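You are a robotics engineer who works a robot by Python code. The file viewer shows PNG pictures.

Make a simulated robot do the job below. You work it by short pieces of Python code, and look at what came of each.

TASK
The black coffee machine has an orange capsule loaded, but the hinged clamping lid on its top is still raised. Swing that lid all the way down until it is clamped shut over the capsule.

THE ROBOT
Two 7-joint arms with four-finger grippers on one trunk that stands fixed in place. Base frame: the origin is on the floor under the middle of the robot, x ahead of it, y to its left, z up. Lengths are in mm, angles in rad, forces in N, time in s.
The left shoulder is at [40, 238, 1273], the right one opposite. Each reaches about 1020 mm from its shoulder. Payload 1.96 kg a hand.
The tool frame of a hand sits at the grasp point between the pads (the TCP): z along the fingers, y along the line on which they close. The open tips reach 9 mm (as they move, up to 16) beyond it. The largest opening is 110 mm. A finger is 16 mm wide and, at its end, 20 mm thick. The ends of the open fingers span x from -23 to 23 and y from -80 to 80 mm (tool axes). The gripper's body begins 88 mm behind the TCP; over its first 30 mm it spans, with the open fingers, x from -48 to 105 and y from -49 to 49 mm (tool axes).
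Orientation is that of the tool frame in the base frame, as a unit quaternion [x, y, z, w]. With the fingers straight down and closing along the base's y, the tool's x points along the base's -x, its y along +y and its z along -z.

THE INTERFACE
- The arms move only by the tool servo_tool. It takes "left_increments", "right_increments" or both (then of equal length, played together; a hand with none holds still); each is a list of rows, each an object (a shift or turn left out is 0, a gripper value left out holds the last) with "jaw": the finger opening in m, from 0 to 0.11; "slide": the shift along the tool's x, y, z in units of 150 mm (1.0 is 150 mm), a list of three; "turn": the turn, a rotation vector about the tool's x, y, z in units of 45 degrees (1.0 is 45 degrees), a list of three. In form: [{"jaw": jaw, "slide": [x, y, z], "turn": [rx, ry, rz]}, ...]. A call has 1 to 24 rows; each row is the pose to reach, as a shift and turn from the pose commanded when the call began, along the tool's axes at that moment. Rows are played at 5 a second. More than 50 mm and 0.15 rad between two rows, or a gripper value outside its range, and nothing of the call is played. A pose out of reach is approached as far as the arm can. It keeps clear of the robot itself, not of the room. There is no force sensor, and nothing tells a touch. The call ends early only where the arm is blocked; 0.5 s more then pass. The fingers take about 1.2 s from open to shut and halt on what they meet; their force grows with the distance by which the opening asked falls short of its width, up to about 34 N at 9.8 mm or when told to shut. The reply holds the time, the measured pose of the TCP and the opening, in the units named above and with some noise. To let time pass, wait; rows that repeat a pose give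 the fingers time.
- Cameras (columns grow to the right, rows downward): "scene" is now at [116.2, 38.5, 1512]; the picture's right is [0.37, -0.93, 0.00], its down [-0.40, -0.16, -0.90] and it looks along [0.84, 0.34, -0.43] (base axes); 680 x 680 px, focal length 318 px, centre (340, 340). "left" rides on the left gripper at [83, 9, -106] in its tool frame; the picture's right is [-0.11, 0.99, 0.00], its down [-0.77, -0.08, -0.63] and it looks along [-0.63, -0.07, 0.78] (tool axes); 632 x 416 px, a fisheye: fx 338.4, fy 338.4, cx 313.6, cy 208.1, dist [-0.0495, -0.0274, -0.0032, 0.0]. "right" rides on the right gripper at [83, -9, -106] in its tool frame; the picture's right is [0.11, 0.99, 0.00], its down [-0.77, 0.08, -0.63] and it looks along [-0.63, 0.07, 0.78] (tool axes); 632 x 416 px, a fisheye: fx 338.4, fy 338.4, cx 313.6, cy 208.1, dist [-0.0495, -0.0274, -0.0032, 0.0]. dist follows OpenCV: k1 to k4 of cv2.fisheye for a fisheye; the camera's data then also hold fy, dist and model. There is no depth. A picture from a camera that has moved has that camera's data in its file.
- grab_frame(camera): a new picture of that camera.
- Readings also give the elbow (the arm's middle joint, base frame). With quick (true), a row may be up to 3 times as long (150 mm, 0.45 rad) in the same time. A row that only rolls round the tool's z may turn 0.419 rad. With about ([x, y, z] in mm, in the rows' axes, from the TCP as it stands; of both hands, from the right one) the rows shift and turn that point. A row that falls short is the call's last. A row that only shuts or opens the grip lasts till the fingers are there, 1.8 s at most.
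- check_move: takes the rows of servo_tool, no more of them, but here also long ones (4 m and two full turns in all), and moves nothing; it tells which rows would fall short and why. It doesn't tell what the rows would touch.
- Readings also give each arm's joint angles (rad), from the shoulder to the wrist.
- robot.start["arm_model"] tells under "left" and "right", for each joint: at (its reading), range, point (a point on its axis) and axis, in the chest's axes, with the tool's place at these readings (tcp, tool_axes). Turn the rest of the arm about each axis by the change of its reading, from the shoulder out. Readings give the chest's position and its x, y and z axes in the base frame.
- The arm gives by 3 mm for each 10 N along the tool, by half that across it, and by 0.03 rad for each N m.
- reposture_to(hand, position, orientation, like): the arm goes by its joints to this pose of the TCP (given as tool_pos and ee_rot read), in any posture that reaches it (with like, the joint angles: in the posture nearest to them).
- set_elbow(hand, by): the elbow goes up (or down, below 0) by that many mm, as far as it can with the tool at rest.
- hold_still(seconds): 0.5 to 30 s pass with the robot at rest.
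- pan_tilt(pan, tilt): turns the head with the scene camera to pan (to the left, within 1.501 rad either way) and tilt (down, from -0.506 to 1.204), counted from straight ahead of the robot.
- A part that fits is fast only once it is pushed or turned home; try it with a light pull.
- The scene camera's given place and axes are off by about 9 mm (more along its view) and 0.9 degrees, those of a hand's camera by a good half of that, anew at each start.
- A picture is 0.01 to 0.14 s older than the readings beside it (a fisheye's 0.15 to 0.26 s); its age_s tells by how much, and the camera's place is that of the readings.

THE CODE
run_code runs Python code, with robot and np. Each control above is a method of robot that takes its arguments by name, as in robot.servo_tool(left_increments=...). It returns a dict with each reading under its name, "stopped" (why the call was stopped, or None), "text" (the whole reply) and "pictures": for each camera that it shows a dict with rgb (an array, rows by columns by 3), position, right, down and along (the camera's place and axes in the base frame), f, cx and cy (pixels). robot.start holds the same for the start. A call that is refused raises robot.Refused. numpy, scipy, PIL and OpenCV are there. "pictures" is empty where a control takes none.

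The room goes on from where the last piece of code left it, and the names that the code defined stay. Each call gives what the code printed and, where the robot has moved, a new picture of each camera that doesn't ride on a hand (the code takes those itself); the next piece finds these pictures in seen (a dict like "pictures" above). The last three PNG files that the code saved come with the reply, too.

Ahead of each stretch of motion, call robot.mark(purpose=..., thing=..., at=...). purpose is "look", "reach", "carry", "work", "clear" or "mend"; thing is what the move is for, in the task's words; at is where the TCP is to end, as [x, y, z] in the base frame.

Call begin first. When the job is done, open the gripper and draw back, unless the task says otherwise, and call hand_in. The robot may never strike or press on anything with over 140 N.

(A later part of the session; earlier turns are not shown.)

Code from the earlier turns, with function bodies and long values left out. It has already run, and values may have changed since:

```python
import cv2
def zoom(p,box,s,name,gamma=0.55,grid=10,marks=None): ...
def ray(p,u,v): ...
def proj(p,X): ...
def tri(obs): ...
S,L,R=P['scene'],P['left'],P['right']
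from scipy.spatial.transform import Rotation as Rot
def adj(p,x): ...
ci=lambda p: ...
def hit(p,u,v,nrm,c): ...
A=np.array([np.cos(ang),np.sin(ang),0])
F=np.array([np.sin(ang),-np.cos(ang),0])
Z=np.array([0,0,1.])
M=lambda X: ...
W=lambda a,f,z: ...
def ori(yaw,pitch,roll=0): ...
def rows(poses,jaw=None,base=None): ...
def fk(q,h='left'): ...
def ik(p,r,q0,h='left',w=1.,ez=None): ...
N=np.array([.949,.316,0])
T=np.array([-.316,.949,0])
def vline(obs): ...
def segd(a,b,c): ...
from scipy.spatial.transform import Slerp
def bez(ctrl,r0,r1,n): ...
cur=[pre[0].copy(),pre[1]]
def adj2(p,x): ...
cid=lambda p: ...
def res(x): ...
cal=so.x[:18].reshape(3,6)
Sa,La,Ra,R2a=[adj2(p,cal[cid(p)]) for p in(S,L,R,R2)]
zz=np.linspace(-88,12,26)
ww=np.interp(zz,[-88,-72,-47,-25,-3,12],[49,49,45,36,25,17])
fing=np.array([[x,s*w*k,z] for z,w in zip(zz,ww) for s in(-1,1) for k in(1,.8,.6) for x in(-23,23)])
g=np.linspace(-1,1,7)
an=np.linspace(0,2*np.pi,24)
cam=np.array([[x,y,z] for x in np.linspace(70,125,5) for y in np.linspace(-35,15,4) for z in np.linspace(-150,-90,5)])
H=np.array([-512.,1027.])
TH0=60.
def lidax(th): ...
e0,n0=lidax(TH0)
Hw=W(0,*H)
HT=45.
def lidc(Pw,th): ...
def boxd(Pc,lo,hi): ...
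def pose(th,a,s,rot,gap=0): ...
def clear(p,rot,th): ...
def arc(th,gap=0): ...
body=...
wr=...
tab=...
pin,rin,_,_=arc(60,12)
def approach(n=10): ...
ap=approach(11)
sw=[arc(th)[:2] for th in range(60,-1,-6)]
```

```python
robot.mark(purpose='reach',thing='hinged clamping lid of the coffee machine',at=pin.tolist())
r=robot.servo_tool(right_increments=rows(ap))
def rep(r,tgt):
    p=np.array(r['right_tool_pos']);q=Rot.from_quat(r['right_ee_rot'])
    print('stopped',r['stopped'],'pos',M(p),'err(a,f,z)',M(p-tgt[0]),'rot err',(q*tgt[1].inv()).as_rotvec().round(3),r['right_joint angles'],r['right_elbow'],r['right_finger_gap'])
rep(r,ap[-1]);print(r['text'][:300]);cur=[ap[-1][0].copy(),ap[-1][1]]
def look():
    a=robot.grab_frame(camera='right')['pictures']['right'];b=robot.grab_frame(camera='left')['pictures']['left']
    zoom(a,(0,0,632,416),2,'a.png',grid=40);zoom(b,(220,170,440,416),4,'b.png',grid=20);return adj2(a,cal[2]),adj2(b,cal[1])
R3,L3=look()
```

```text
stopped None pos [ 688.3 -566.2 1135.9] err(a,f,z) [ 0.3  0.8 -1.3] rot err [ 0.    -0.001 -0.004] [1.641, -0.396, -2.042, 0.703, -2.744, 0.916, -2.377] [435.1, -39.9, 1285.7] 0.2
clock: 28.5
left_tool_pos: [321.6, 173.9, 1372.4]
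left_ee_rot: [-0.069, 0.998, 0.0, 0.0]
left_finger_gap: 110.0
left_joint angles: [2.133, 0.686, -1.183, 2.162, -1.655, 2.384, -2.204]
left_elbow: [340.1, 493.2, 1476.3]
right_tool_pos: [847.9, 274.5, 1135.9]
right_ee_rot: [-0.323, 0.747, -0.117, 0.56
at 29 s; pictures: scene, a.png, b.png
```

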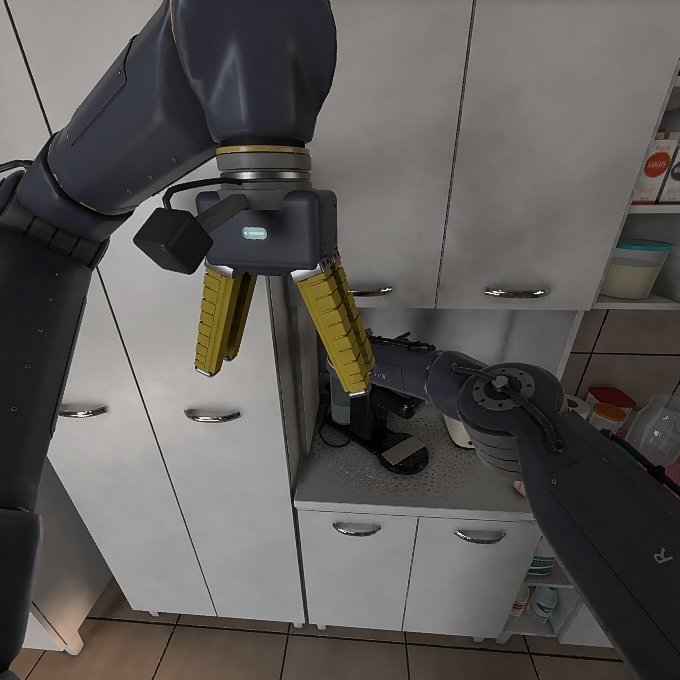

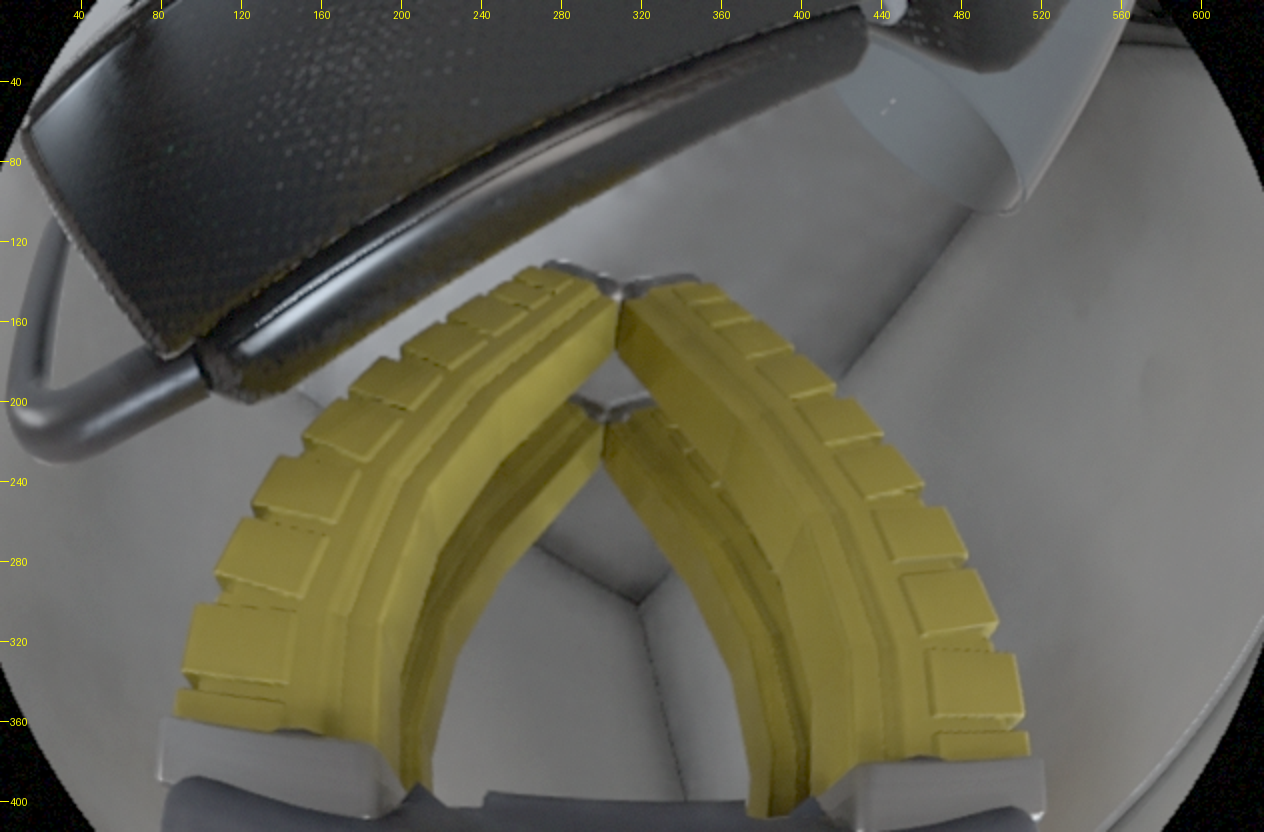

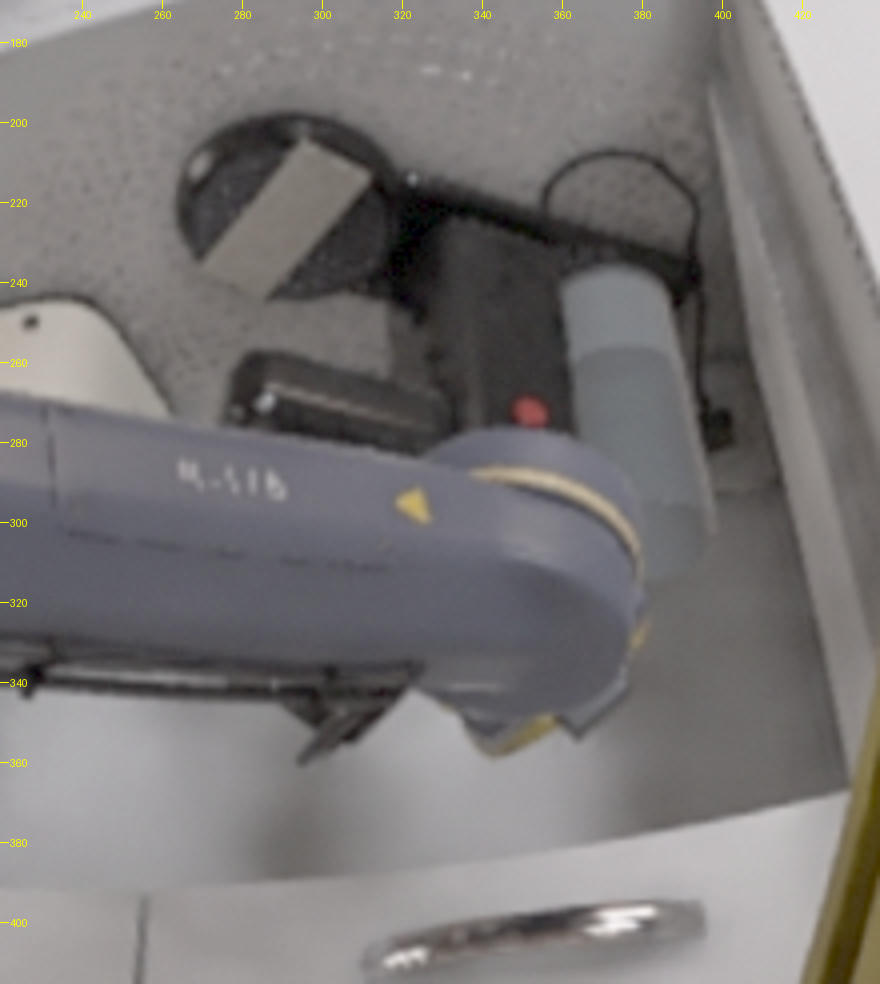

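```python
for nm,o in {'bot front':[(R3,11,63),(R2a,300,126),(La,302,325.5),(Ra,385.5,323)],
 'top front':[(R3,82,179),(La,316,335),(Ra,395,334),(Sa,385.5,348)],
 'top back':[(R3,427,2),(R2a,376.5,77.5),(La,343.5,304)]}.items():
    X_,e=tri(o);print(nm,M(X_),e)
for a in(676,681,686):
    print(a,[lidc(hit(R3,u,v,A,a)[None],60)[0,1:].round().tolist() for u,v in[(11,63),(82,179),(125,201),(280,105),(428,35),(427,2),(30,230)]])
```

```text
bot front [ 677.7 -445.2 1133.3] [[3.0, 5.9], [-2.1, 1.2], [-0.1, -1.1], [0.1, -0.0]]
top front [ 679.2 -474.9 1151.1] [[2.8, -0.6], [0.1, 0.6], [1.1, 0.1], [1.0, 0.6]]
top back [ 691.6 -546.3 1046.5] [[-1.9, 3.5], [-1.5, 0.1], [0.4, -1.0]]
676 [[125.0, -7.0], [126.0, 28.0], [121.0, 40.0], [77.0, 41.0], [18.0, 42.0], [20.0, 28.0], [145.0, 28.0]]
681 [[127.0, -6.0], [127.0, 31.0], [123.0, 44.0], [75.0, 46.0], [12.0, 46.0], [13.0, 31.0], [149.0, 31.0]]
686 [[128.0, -6.0], [129.0, 34.0], [124.0, 48.0], [72.0, 50.0], [5.0, 50.0], [6.0, 34.0], [152.0, 34.0]]
at 29 s; pictures: none, as the robot has not moved
```

```python
ths=[60,58,55,51,46,41,36,31,26,21,17,14,12]
raw=[arc(t,0)[:2] for t in ths]
pp=np.array([p for p,_ in raw]);ps=pp.copy();ps[1:-1]=(pp[:-2]+2*pp[1:-1]+pp[2:])/4
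sw=[(p,q) for p,(_,q) in zip(ps,raw)]
print(robot.check_move(right_increments=rows(sw))['text'])
robot.mark(purpose='work',thing='hinged clamping lid of the coffee machine',at=sw[-1][0].tolist())
r=robot.servo_tool(right_increments=rows(sw));rep(r,sw[-1]);cur=[sw[-1][0].copy(),sw[-1][1]]
R4,L4=look()
```

```text
every row is in reach
stopped None pos [ 714.5 -430.6 1116.4] err(a,f,z) [ 0.7  2.  -1. ] rot err [ 0.002  0.    -0.003] [1.7, 0.024, -1.84, 1.159, -2.313, 0.922, -2.435] [478.9, -217.2, 1323.0] 0.2
at 35 s; pictures: scene, a.png, b.png
```

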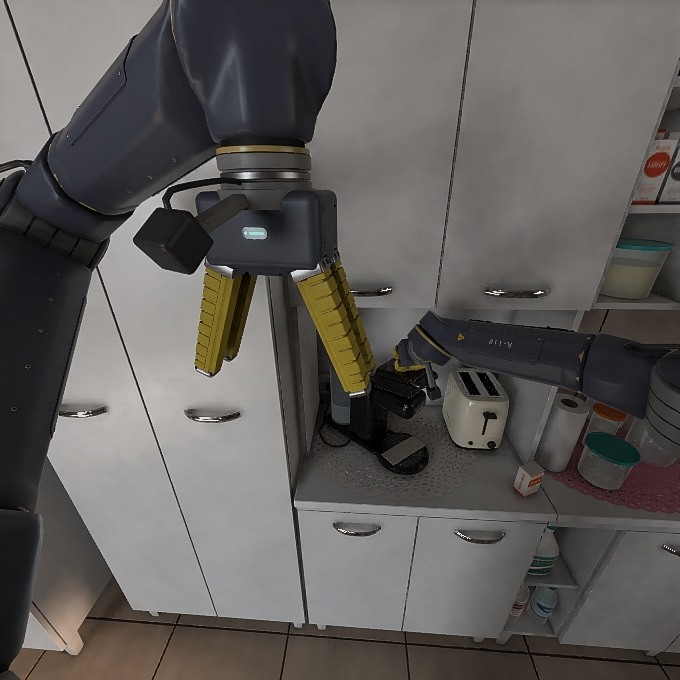

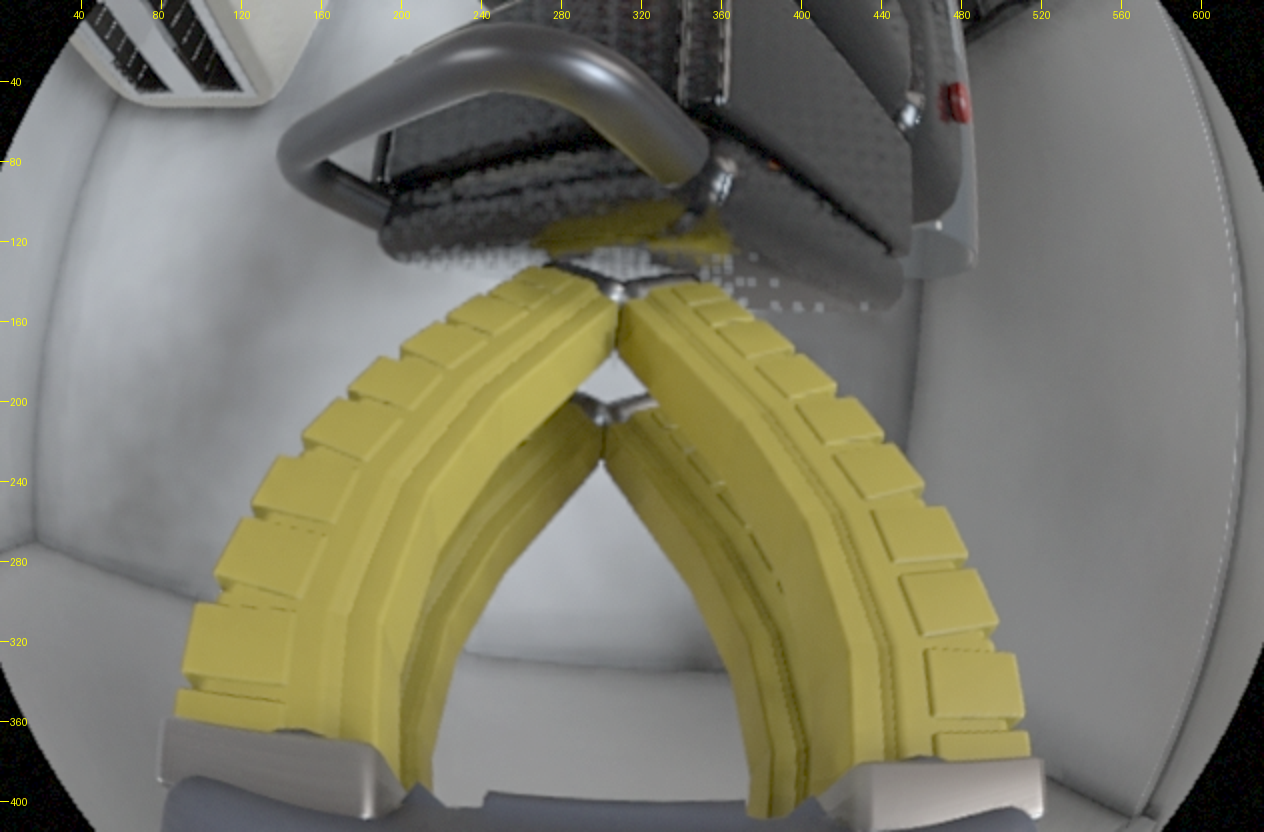

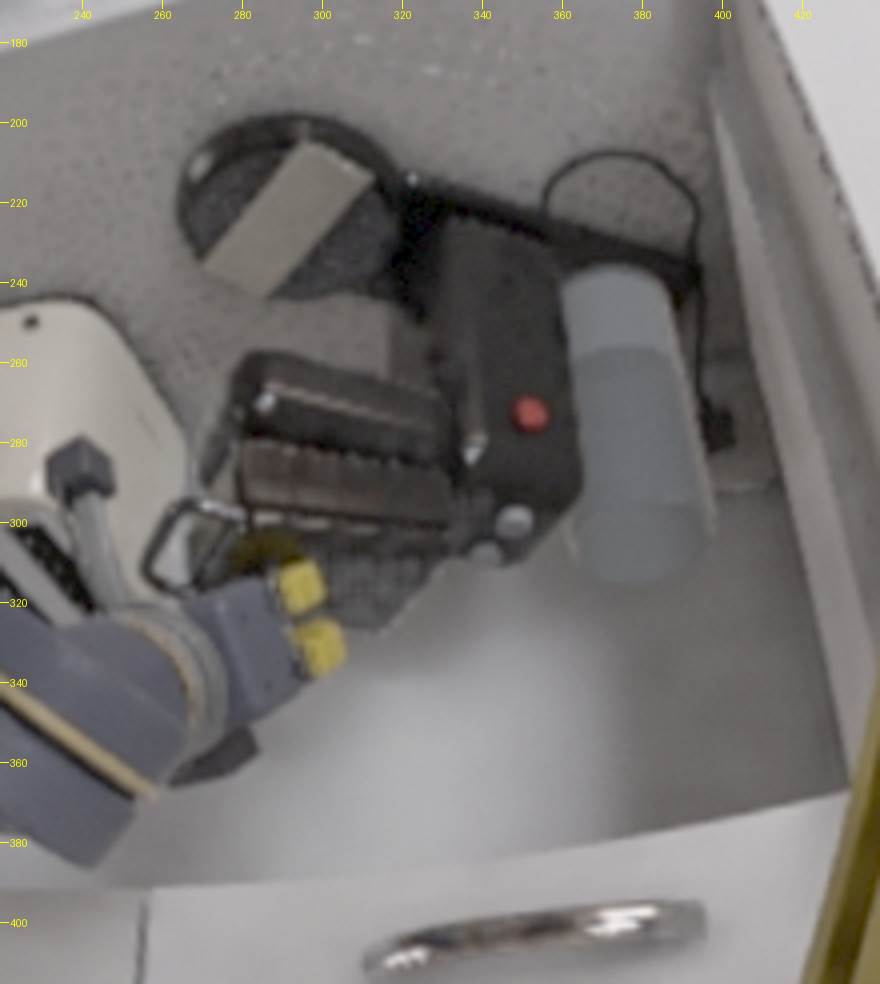

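```python
for a in(679,):
    p1,p2=M(hit(R4,364,52,A,a)),M(hit(R4,454,127,A,a));print(p1,p2,np.degrees(np.arctan2(p1[2]-p2[2],p1[1]-p2[1])))
    p1,p2=M(hit(R4,404,0,A,a)),M(hit(R4,454,70,A,a));print(p1,p2,np.degrees(np.arctan2(p1[2]-p2[2],p1[1]-p2[1])))
    print([M(hit(L4,u,v,A,a)) for u,v in[(280,279),(330,286),(281,297.5),(331,300.5)]])
zoom(L4,(255,245,375,335),8,'a.png');zoom(seen['scene'],(350,340,450,430),9,'b.png');zoom(R4,(320,0,500,160),5,'c.png')
```

```text
[ 679.  -402.2 1072.5] [ 679.  -520.7 1057.1] 7.404534749718145
[ 679.  -431.4 1025.5] [ 679.  -517.9 1017. ] 5.612203229324873
[array([ 679. , -395.4, 1036.1]), array([ 679. , -508. , 1019.2]), array([ 679. , -400.6, 1081.5]), array([ 679. , -509.1, 1057.9])]
at 35 s; pictures: a.png, b.png, c.png
```

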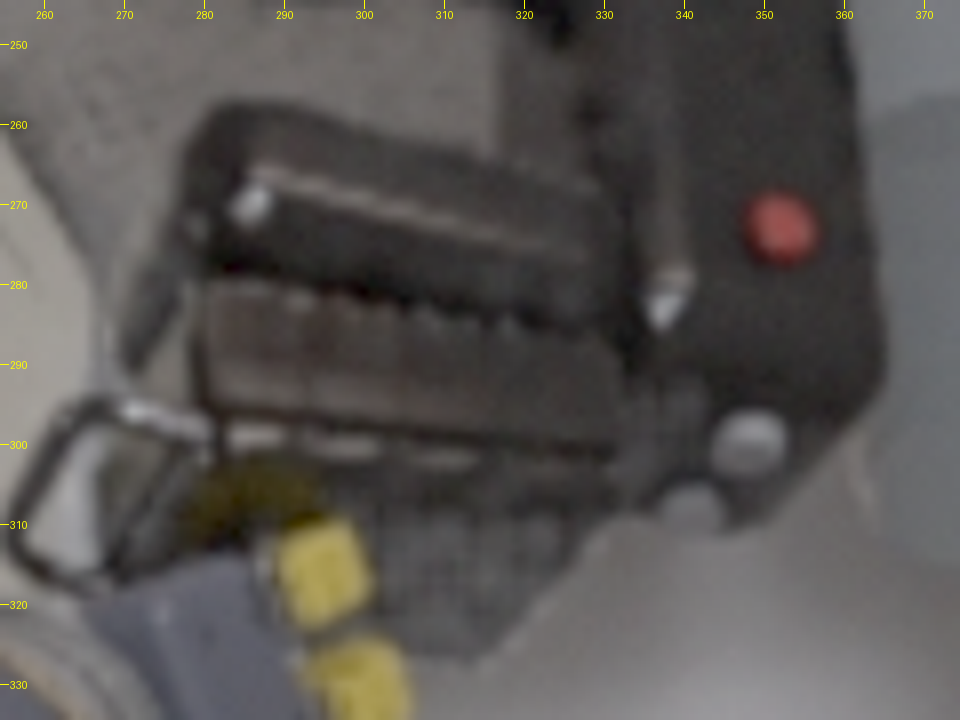

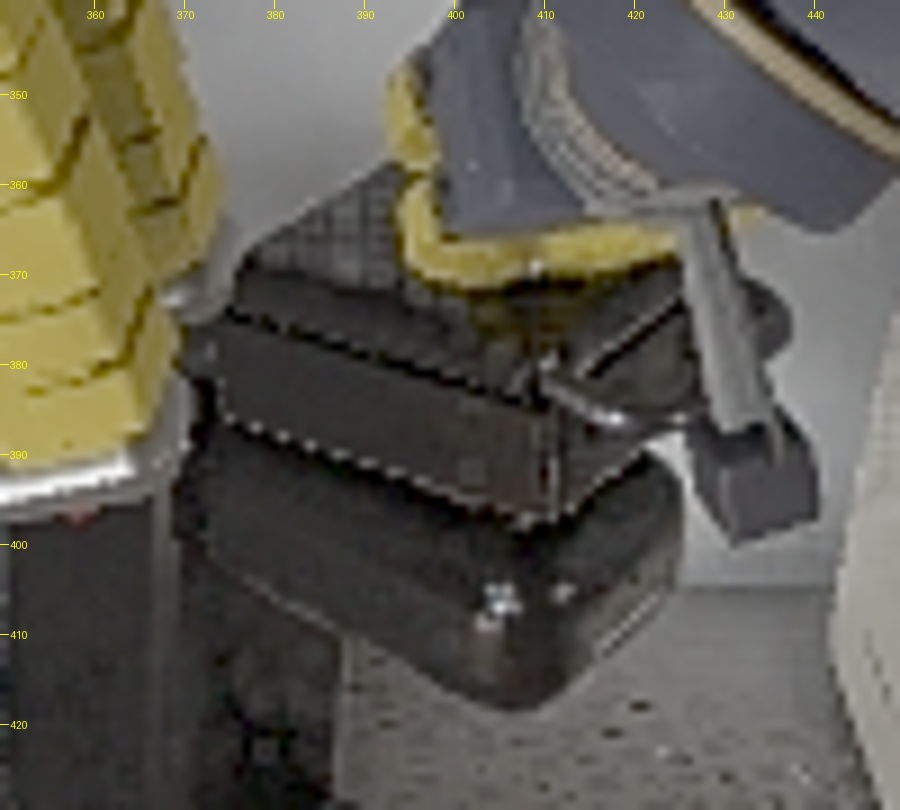

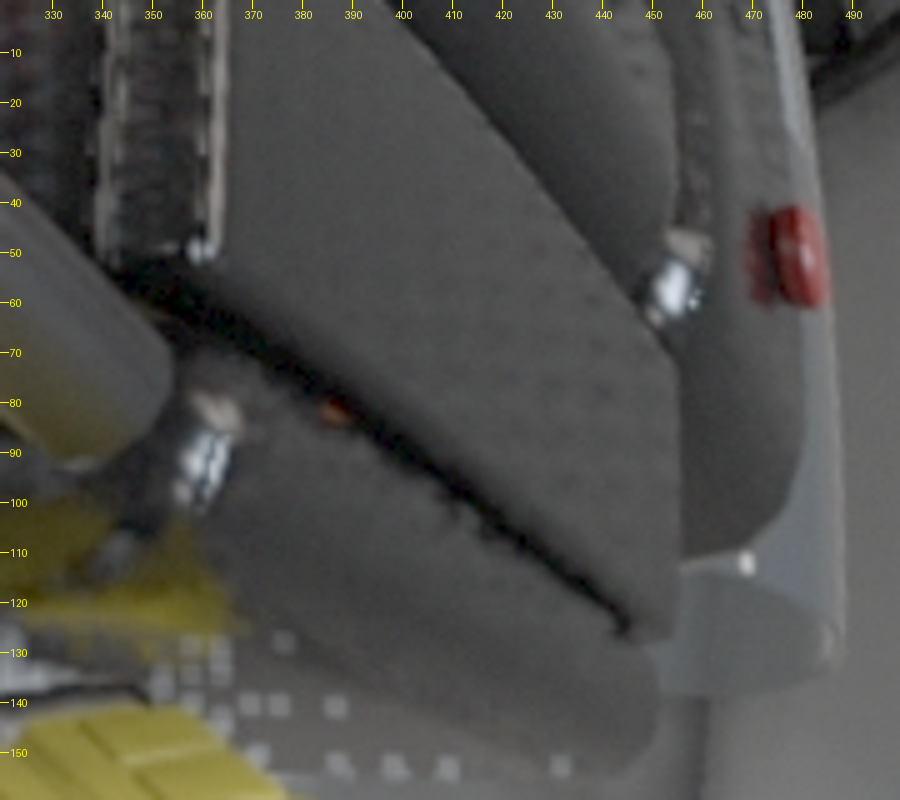

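```python
tg=(W(716,-427,1098),ori(26,44,-1))
pa=bez([cur[0],tg[0]],cur[1],tg[1],5)
print(clear(*tg,0))
robot.mark(purpose='work',thing='hinged clamping lid of the coffee machine',at=tg[0].tolist())
r=robot.servo_tool(right_increments=rows(pa));rep(r,tg);cur=[tg[0].copy(),tg[1]]
R5,L5=look();zoom(L5,(255,190,405,335),6,'b.png')
S5=robot.grab_frame(camera='scene')['pictures']['scene'];zoom(S5,(350,340,450,430),9,'c.png')
```

```text
{'cab': 41, 'handle': 60, 'body': 53, 'fing': 1}
stopped None pos [ 715.2 -427.4 1101.7] err(a,f,z) [-0.8 -0.4  3.7] rot err [ 0.01  -0.008 -0.001] [1.676, 0.03, -1.82, 1.126, -2.236, 0.916, -2.477] [482.7, -220.8, 1309.2] 0.2
at 38 s; pictures: scene, a.png, b.png, c.png
```

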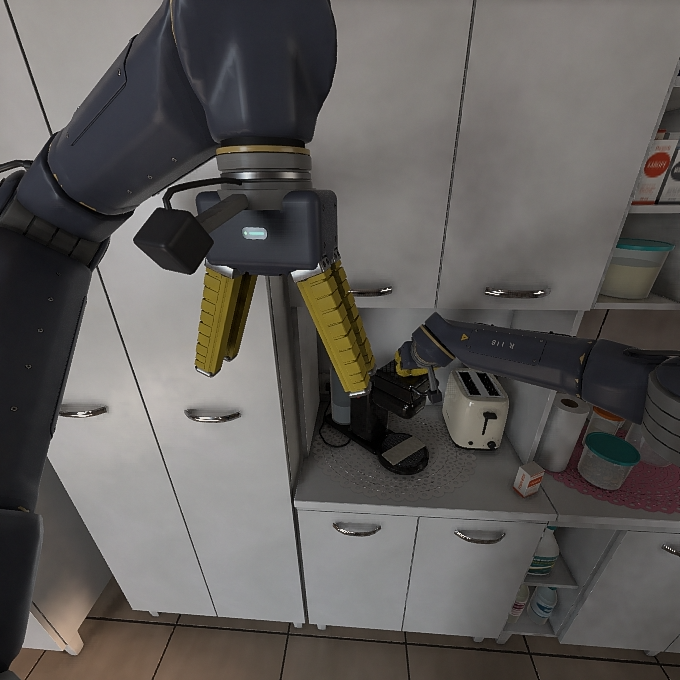

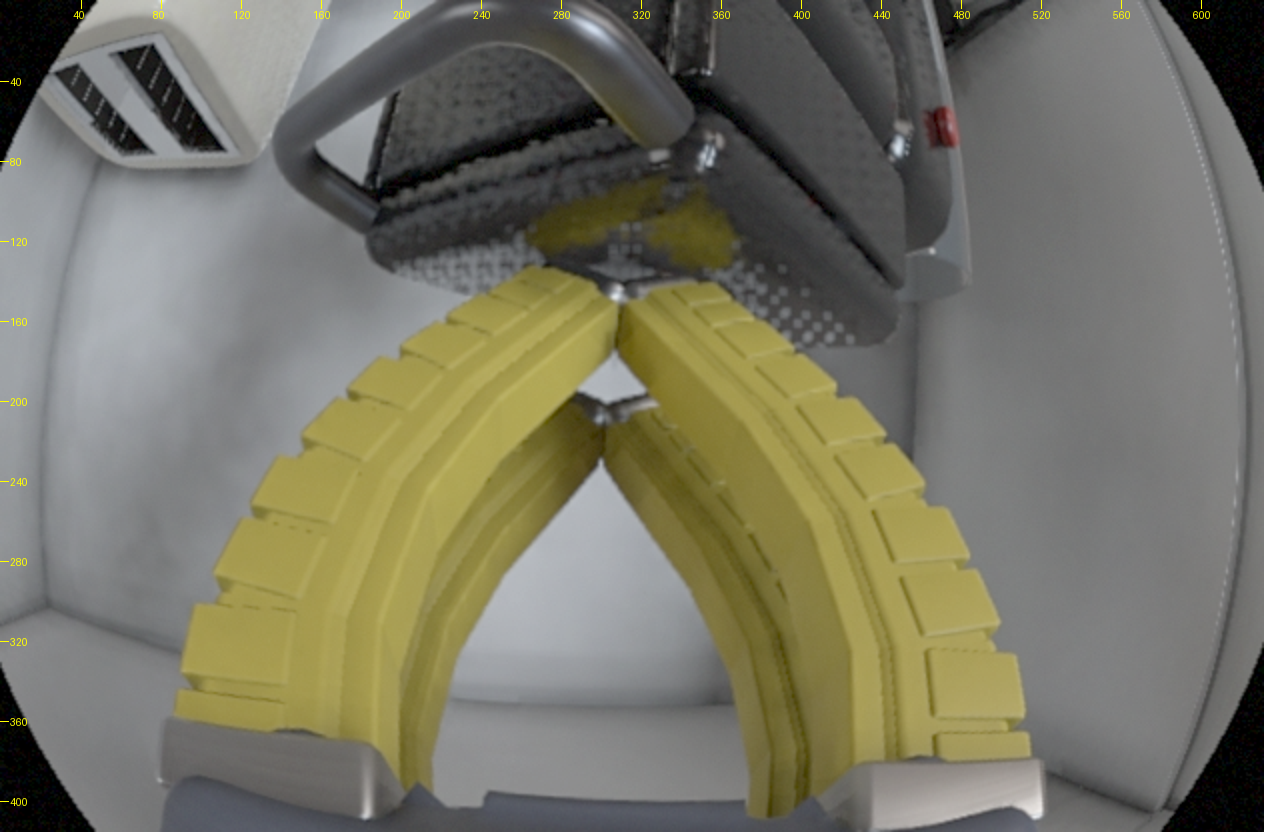

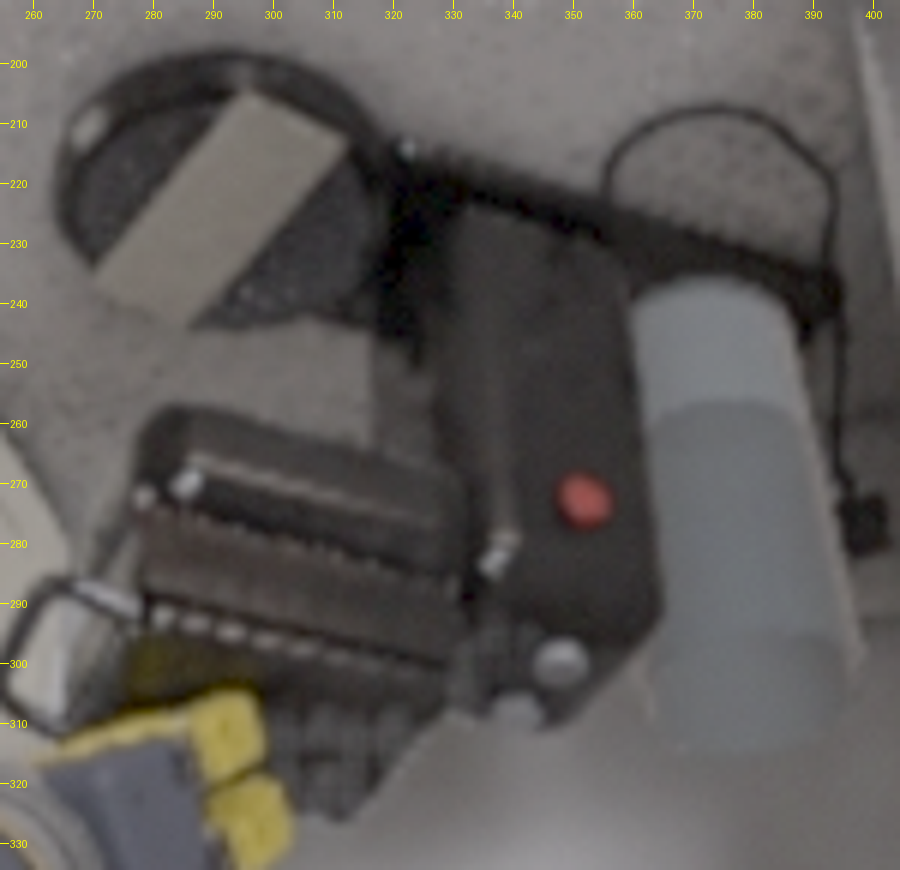

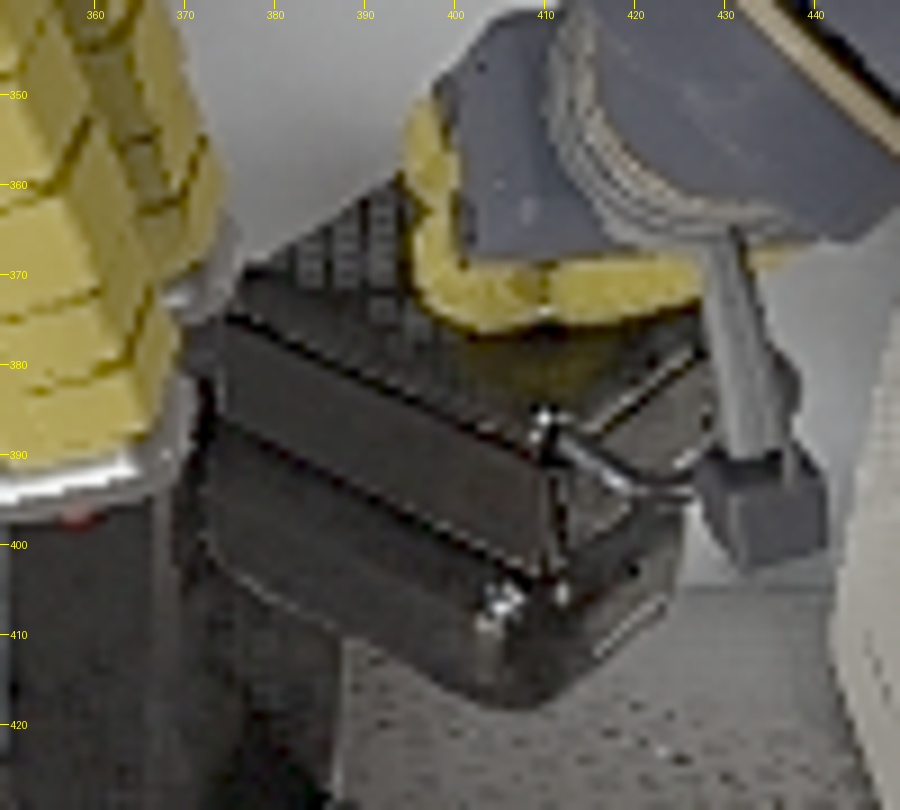

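```python
zoom(R5,(320,0,500,180),5,'c.png')
S5a=adj2(S5,cal[0])
def ang_(p,a,b,aa=679):
    p1,p2=M(hit(p,*a,A,aa)),M(hit(p,*b,A,aa));return p1,p2,round(np.degrees(np.arctan2(p1[2]-p2[2],p1[1]-p2[1])),1)
print('R top',ang_(R5,(358,37),(450,143)));print('R bot',ang_(R5,(398,0),(450,88)))
print('L bot',ang_(L5,(278,273.5),(330,286)));print('L groove',ang_(L5,(279,289),(329,300.5)));print('L head line',ang_(L5,(287,266),(326,277)))
print('S bot',ang_(S5a,(409.5,404.5),(374,386)));print('S groove',ang_(S5a,(409,390.5),(375,374.5)));print('S head bottom',ang_(S5a,(398,415.5),(374,402)))
```

```text
R top (array([ 679. , -399.2, 1055.7]), array([ 679. , -510.9, 1059.7]), np.float64(-2.1))
R bot (array([ 679. , -433.8, 1010.4]), array([ 679. , -516.3, 1020.3]), np.float64(-6.8))
L bot (array([ 679. , -390.4, 1023.1]), array([ 679. , -508.4, 1019.1]), np.float64(1.9))
L groove (array([ 679. , -395.5, 1062. ]), array([ 679. , -504.8, 1059. ]), np.float64(1.6))
L head line (array([ 679. , -408.6,  995.9]), array([ 679. , -499.4,  996.5]), np.float64(-0.4))
S bot (array([ 679. , -393.8, 1019.3]), array([ 679. , -508.3, 1022.5]), np.float64(-1.6))
S groove (array([ 679. , -399.4, 1059.7]), array([ 679. , -506.8, 1060.6]), np.float64(-0.5))
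S head bottom (array([ 679. , -424.3,  966.8]), array([ 679. , -505.7,  969.3]), np.float64(-1.8))
at 38 s; pictures: c.png
```

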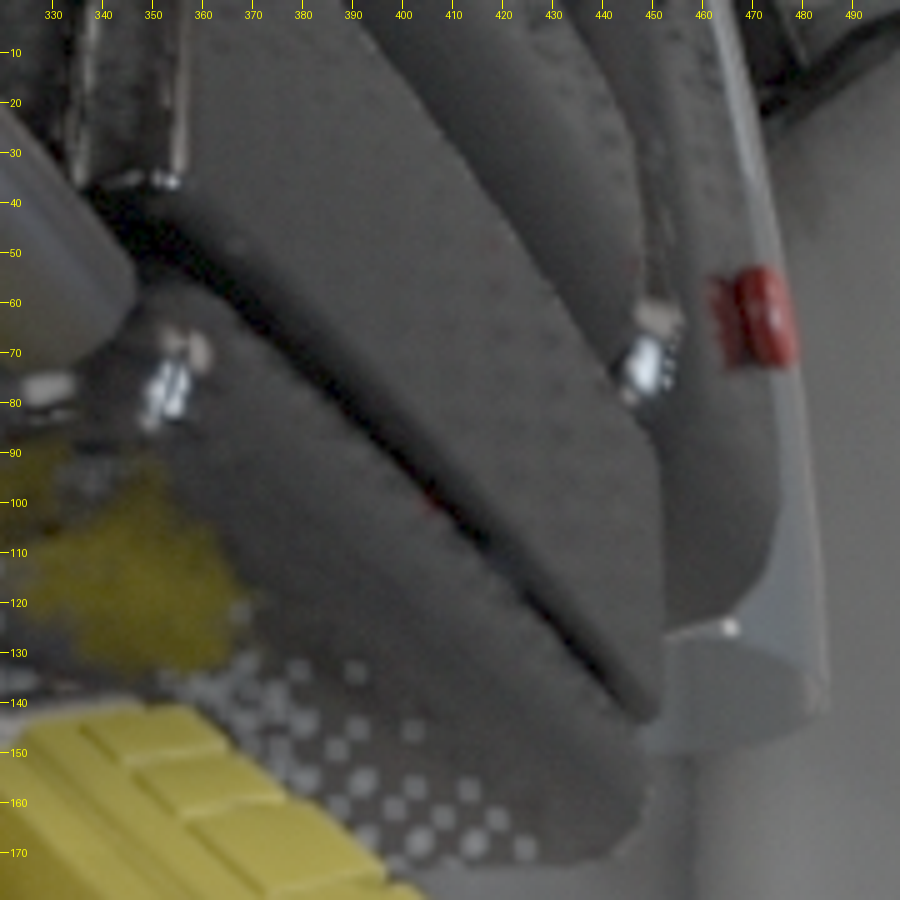

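```python
tg=(cur[0]-6*Z,cur[1])
robot.mark(purpose='work',thing='hinged clamping lid of the coffee machine',at=tg[0].tolist())
r=robot.servo_tool(right_increments=rows([(cur[0]-2*Z,cur[1]),(cur[0]-4.5*Z,cur[1]),tg]));rep(r,tg);cur=[tg[0].copy(),tg[1]]
R6,L6=look();zoom(L6,(255,190,405,335),6,'b.png')
S6=robot.grab_frame(camera='scene')['pictures']['scene'];zoom(S6,(350,340,450,430),9,'c.png')
def shift(p,q,box):
    a=cv2.cvtColor(p['rgb'],cv2.COLOR_RGB2GRAY).astype(np.float32);b=cv2.cvtColor(q['rgb'],cv2.COLOR_RGB2GRAY).astype(np.float32)
    x0,y0,x1,y1=box;k=8;up=lambda m:cv2.resize(np.sqrt(m),None,fx=k,fy=k,interpolation=cv2.INTER_CUBIC)
    m=cv2.matchTemplate(up(b[y0-5:y1+5,x0-5:x1+5]),up(a[y0:y1,x0:x1]),cv2.TM_CCOEFF_NORMED);_,v,_,l=cv2.minMaxLoc(m);return np.array(l)/k-5,round(v,2)
print('handle',shift(L5,L6,(255,283,280,305)),'red',shift(L5,L6,(342,263,368,306)),'tray',shift(L5,L6,(262,196,320,246)))
```

```text
stopped None pos [ 715.9 -427.6 1100.9] err(a,f,z) [-0.1 -0.6  8.9] rot err [ 0.004 -0.007  0.003] [1.676, 0.026, -1.822, 1.121, -2.231, 0.918, -2.485] [483.0, -219.6, 1310.3] 0.2
handle (array([0., 0.]), 0.99) red (array([0., 0.]), 0.99) tray (array([-0.125, -0.125]), 0.99)
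at 40 s; pictures: scene, a.png, b.png, c.png
```

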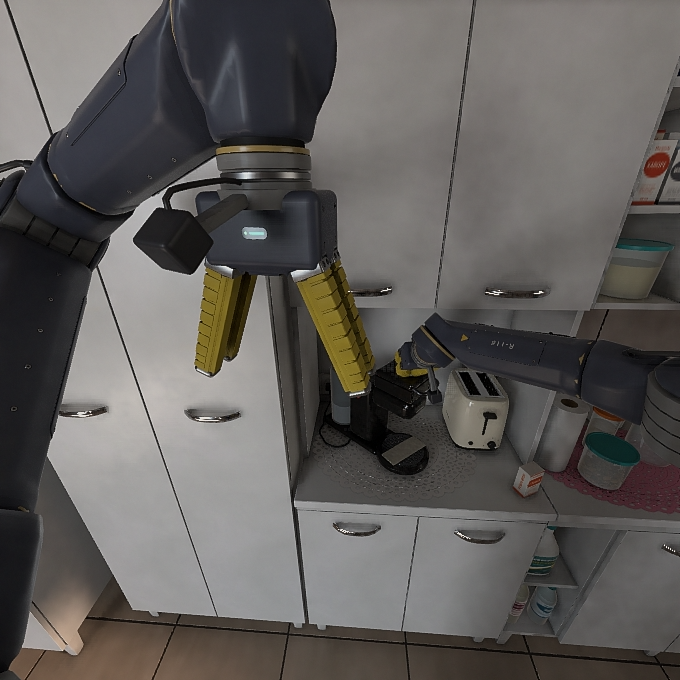

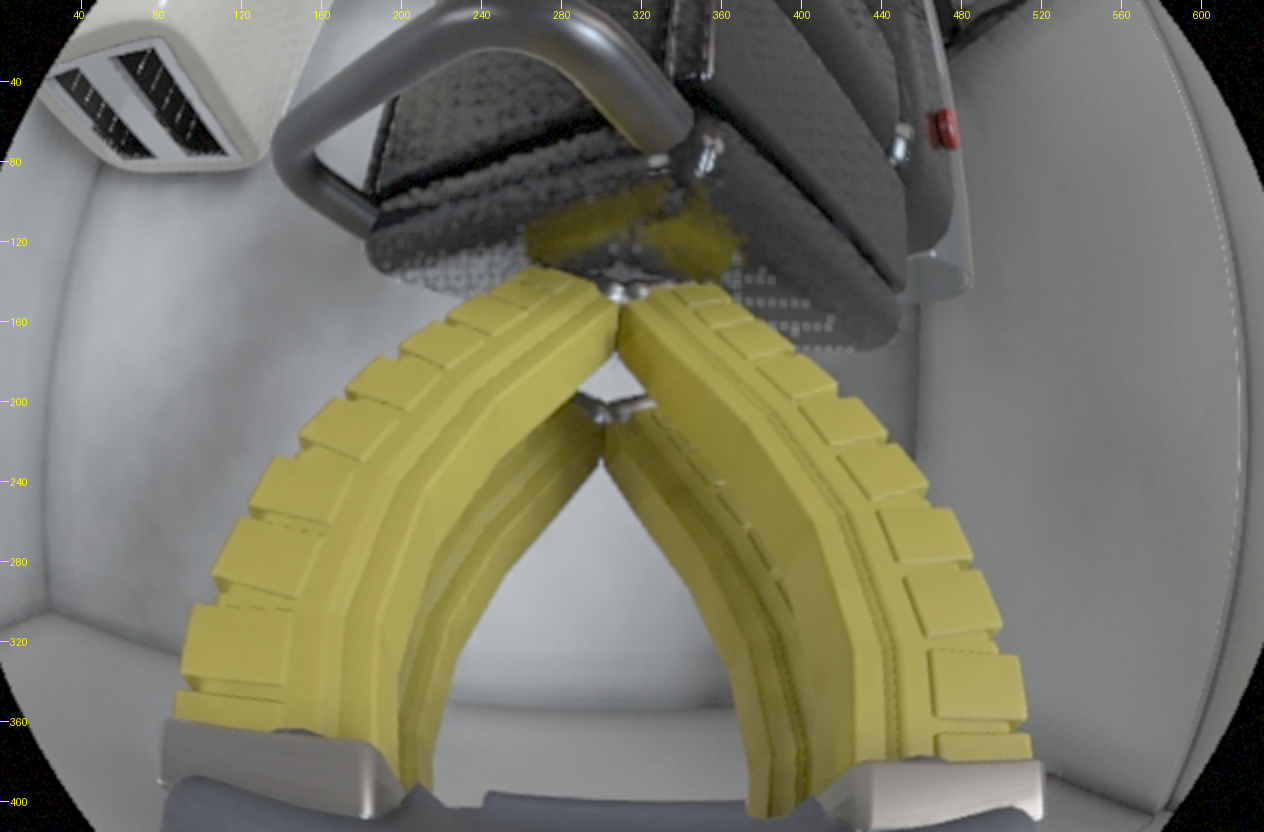

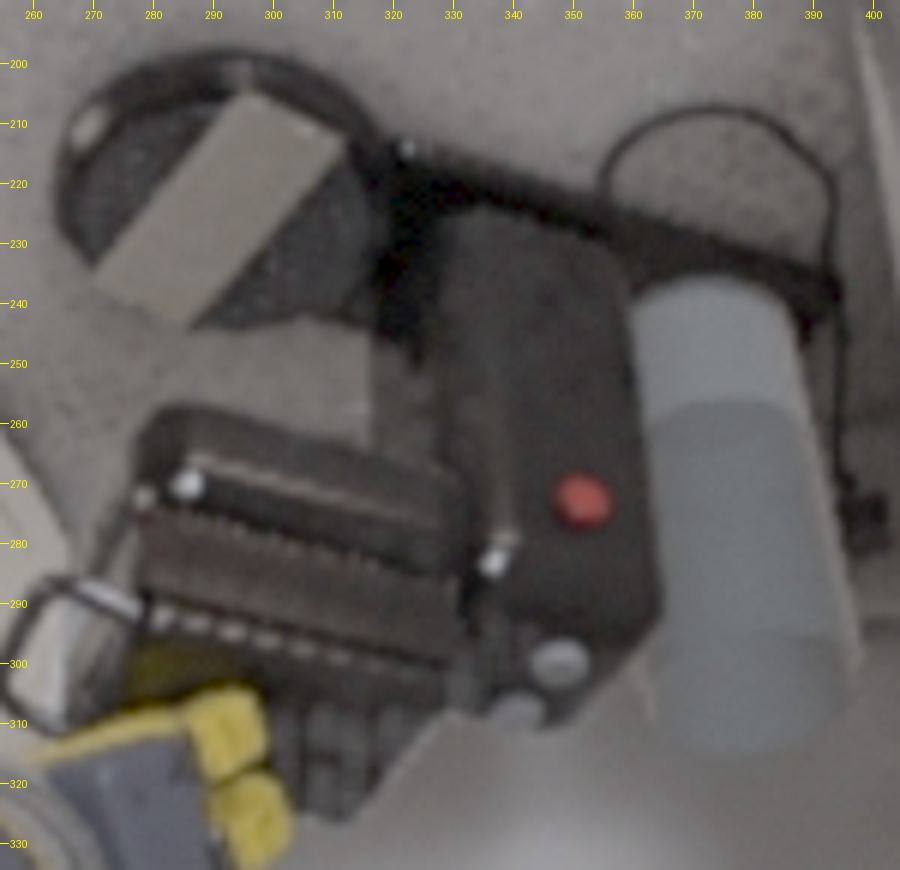

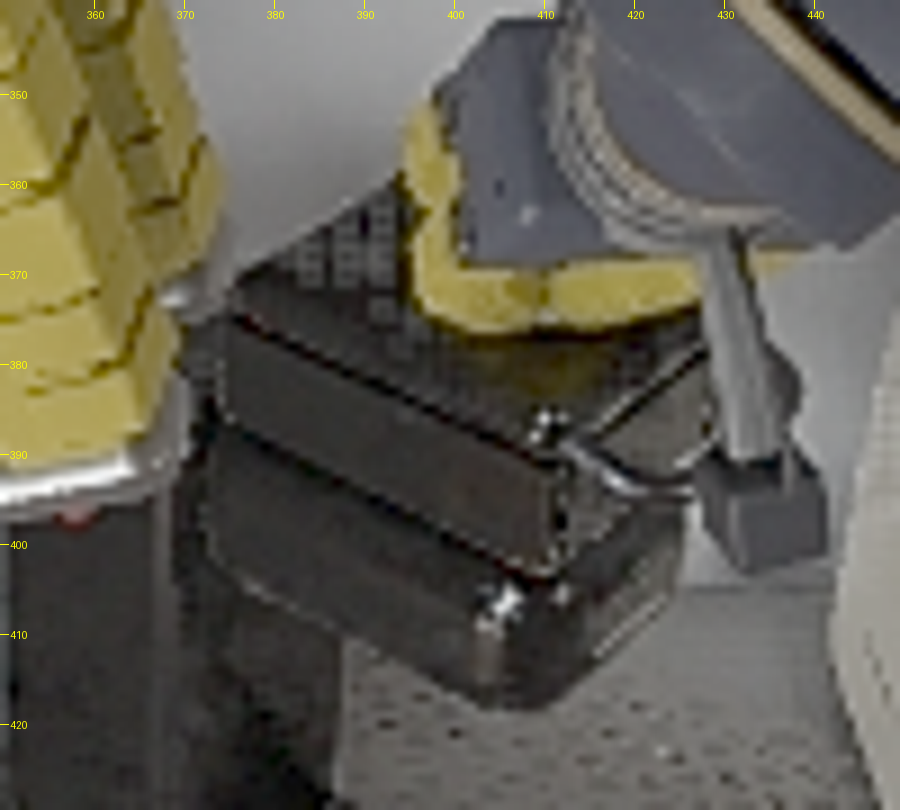

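```python
end=(np.array([650,45,1165.]),ori(22,48))
pa=bez([cur[0],cur[0]+35*Z-5*N,cur[0]+45*Z-70*N,end[0]],cur[1],end[1],10)
for p,q in pa:print(M(p),clear(p,q,0))
t=robot.check_move(right_increments=rows(pa))['text'];print(t)
if t.startswith('every'):
    robot.mark(purpose='clear',thing='hinged clamping lid of the coffee machine',at=end[0].tolist())
    r=robot.servo_tool(right_increments=rows(pa,jaw=[0,0,0,.02,.045,.07,.09,.11,.11,.11]));rep(r,end);cur=[end[0].copy(),end[1]]
    R7,L7=look();zoom(L7,(245,190,405,335),6,'b.png');zoom(R7,(220,0,460,180),5,'c.png')
    print('handle',shift(L6,L7,(255,283,280,297)),'lid side',shift(L6,L7,(276,272,300,296)),'red',shift(L6,L7,(342,263,368,306)),'tray vs start',shift(L,L7,(262,196,320,246)))
```

```text
[ 714.9 -426.1 1097.7] {'cab': 41, 'handle': 60, 'body': 54, 'fing': 1}
[ 711.6 -423.2 1105.6] {'cab': 38, 'handle': 57, 'body': 63, 'fing': 9}
[ 704.9 -417.1 1114.2] {'cab': 37, 'handle': 54, 'body': 77, 'fing': 17}
[ 693.8 -406.4 1122.8] {'cab': 42, 'handle': 53, 'body': 94, 'fing': 26}
[ 678.5 -390.6 1131.1] {'cab': 51, 'handle': 60, 'body': 115, 'fing': 35}
[ 659.6 -369.9 1139.1] {'cab': 67, 'handle': 73, 'body': 140, 'fing': 45}
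[ 638.9 -345.5 1146.7] {'cab': 93, 'handle': 90, 'body': 168, 'fing': 68}
[ 618.4 -320.1 1154. ] {'cab': 123, 'handle': 114, 'body': 195, 'fing': 97}
[ 600.7 -296.9 1160.4] {'cab': 144, 'handle': 138, 'body': 219, 'fing': 120}
[ 588.3 -280.1 1165. ] {'cab': 156, 'handle': 156, 'body': 237, 'fing': 137}
every row is in reach
stopped None pos [ 587.9 -279.7 1165. ] err(a,f,z) [-0.4  0.4  0. ] rot err [ 0.002 -0.005  0.002] [1.92, 0.312, -1.855, 1.883, -2.402, 1.255, -2.093] [449.9, -344.3, 1413.2] 109.8
handle (array([-0.25 , -0.875]), 0.7) lid side (array([0., 0.]), 0.92) red (array([0., 0.]), 0.99) tray vs start (array([-0.125, -0.125]), 0.99)
at 46 s; pictures: scene, a.png, b.png, c.png
```

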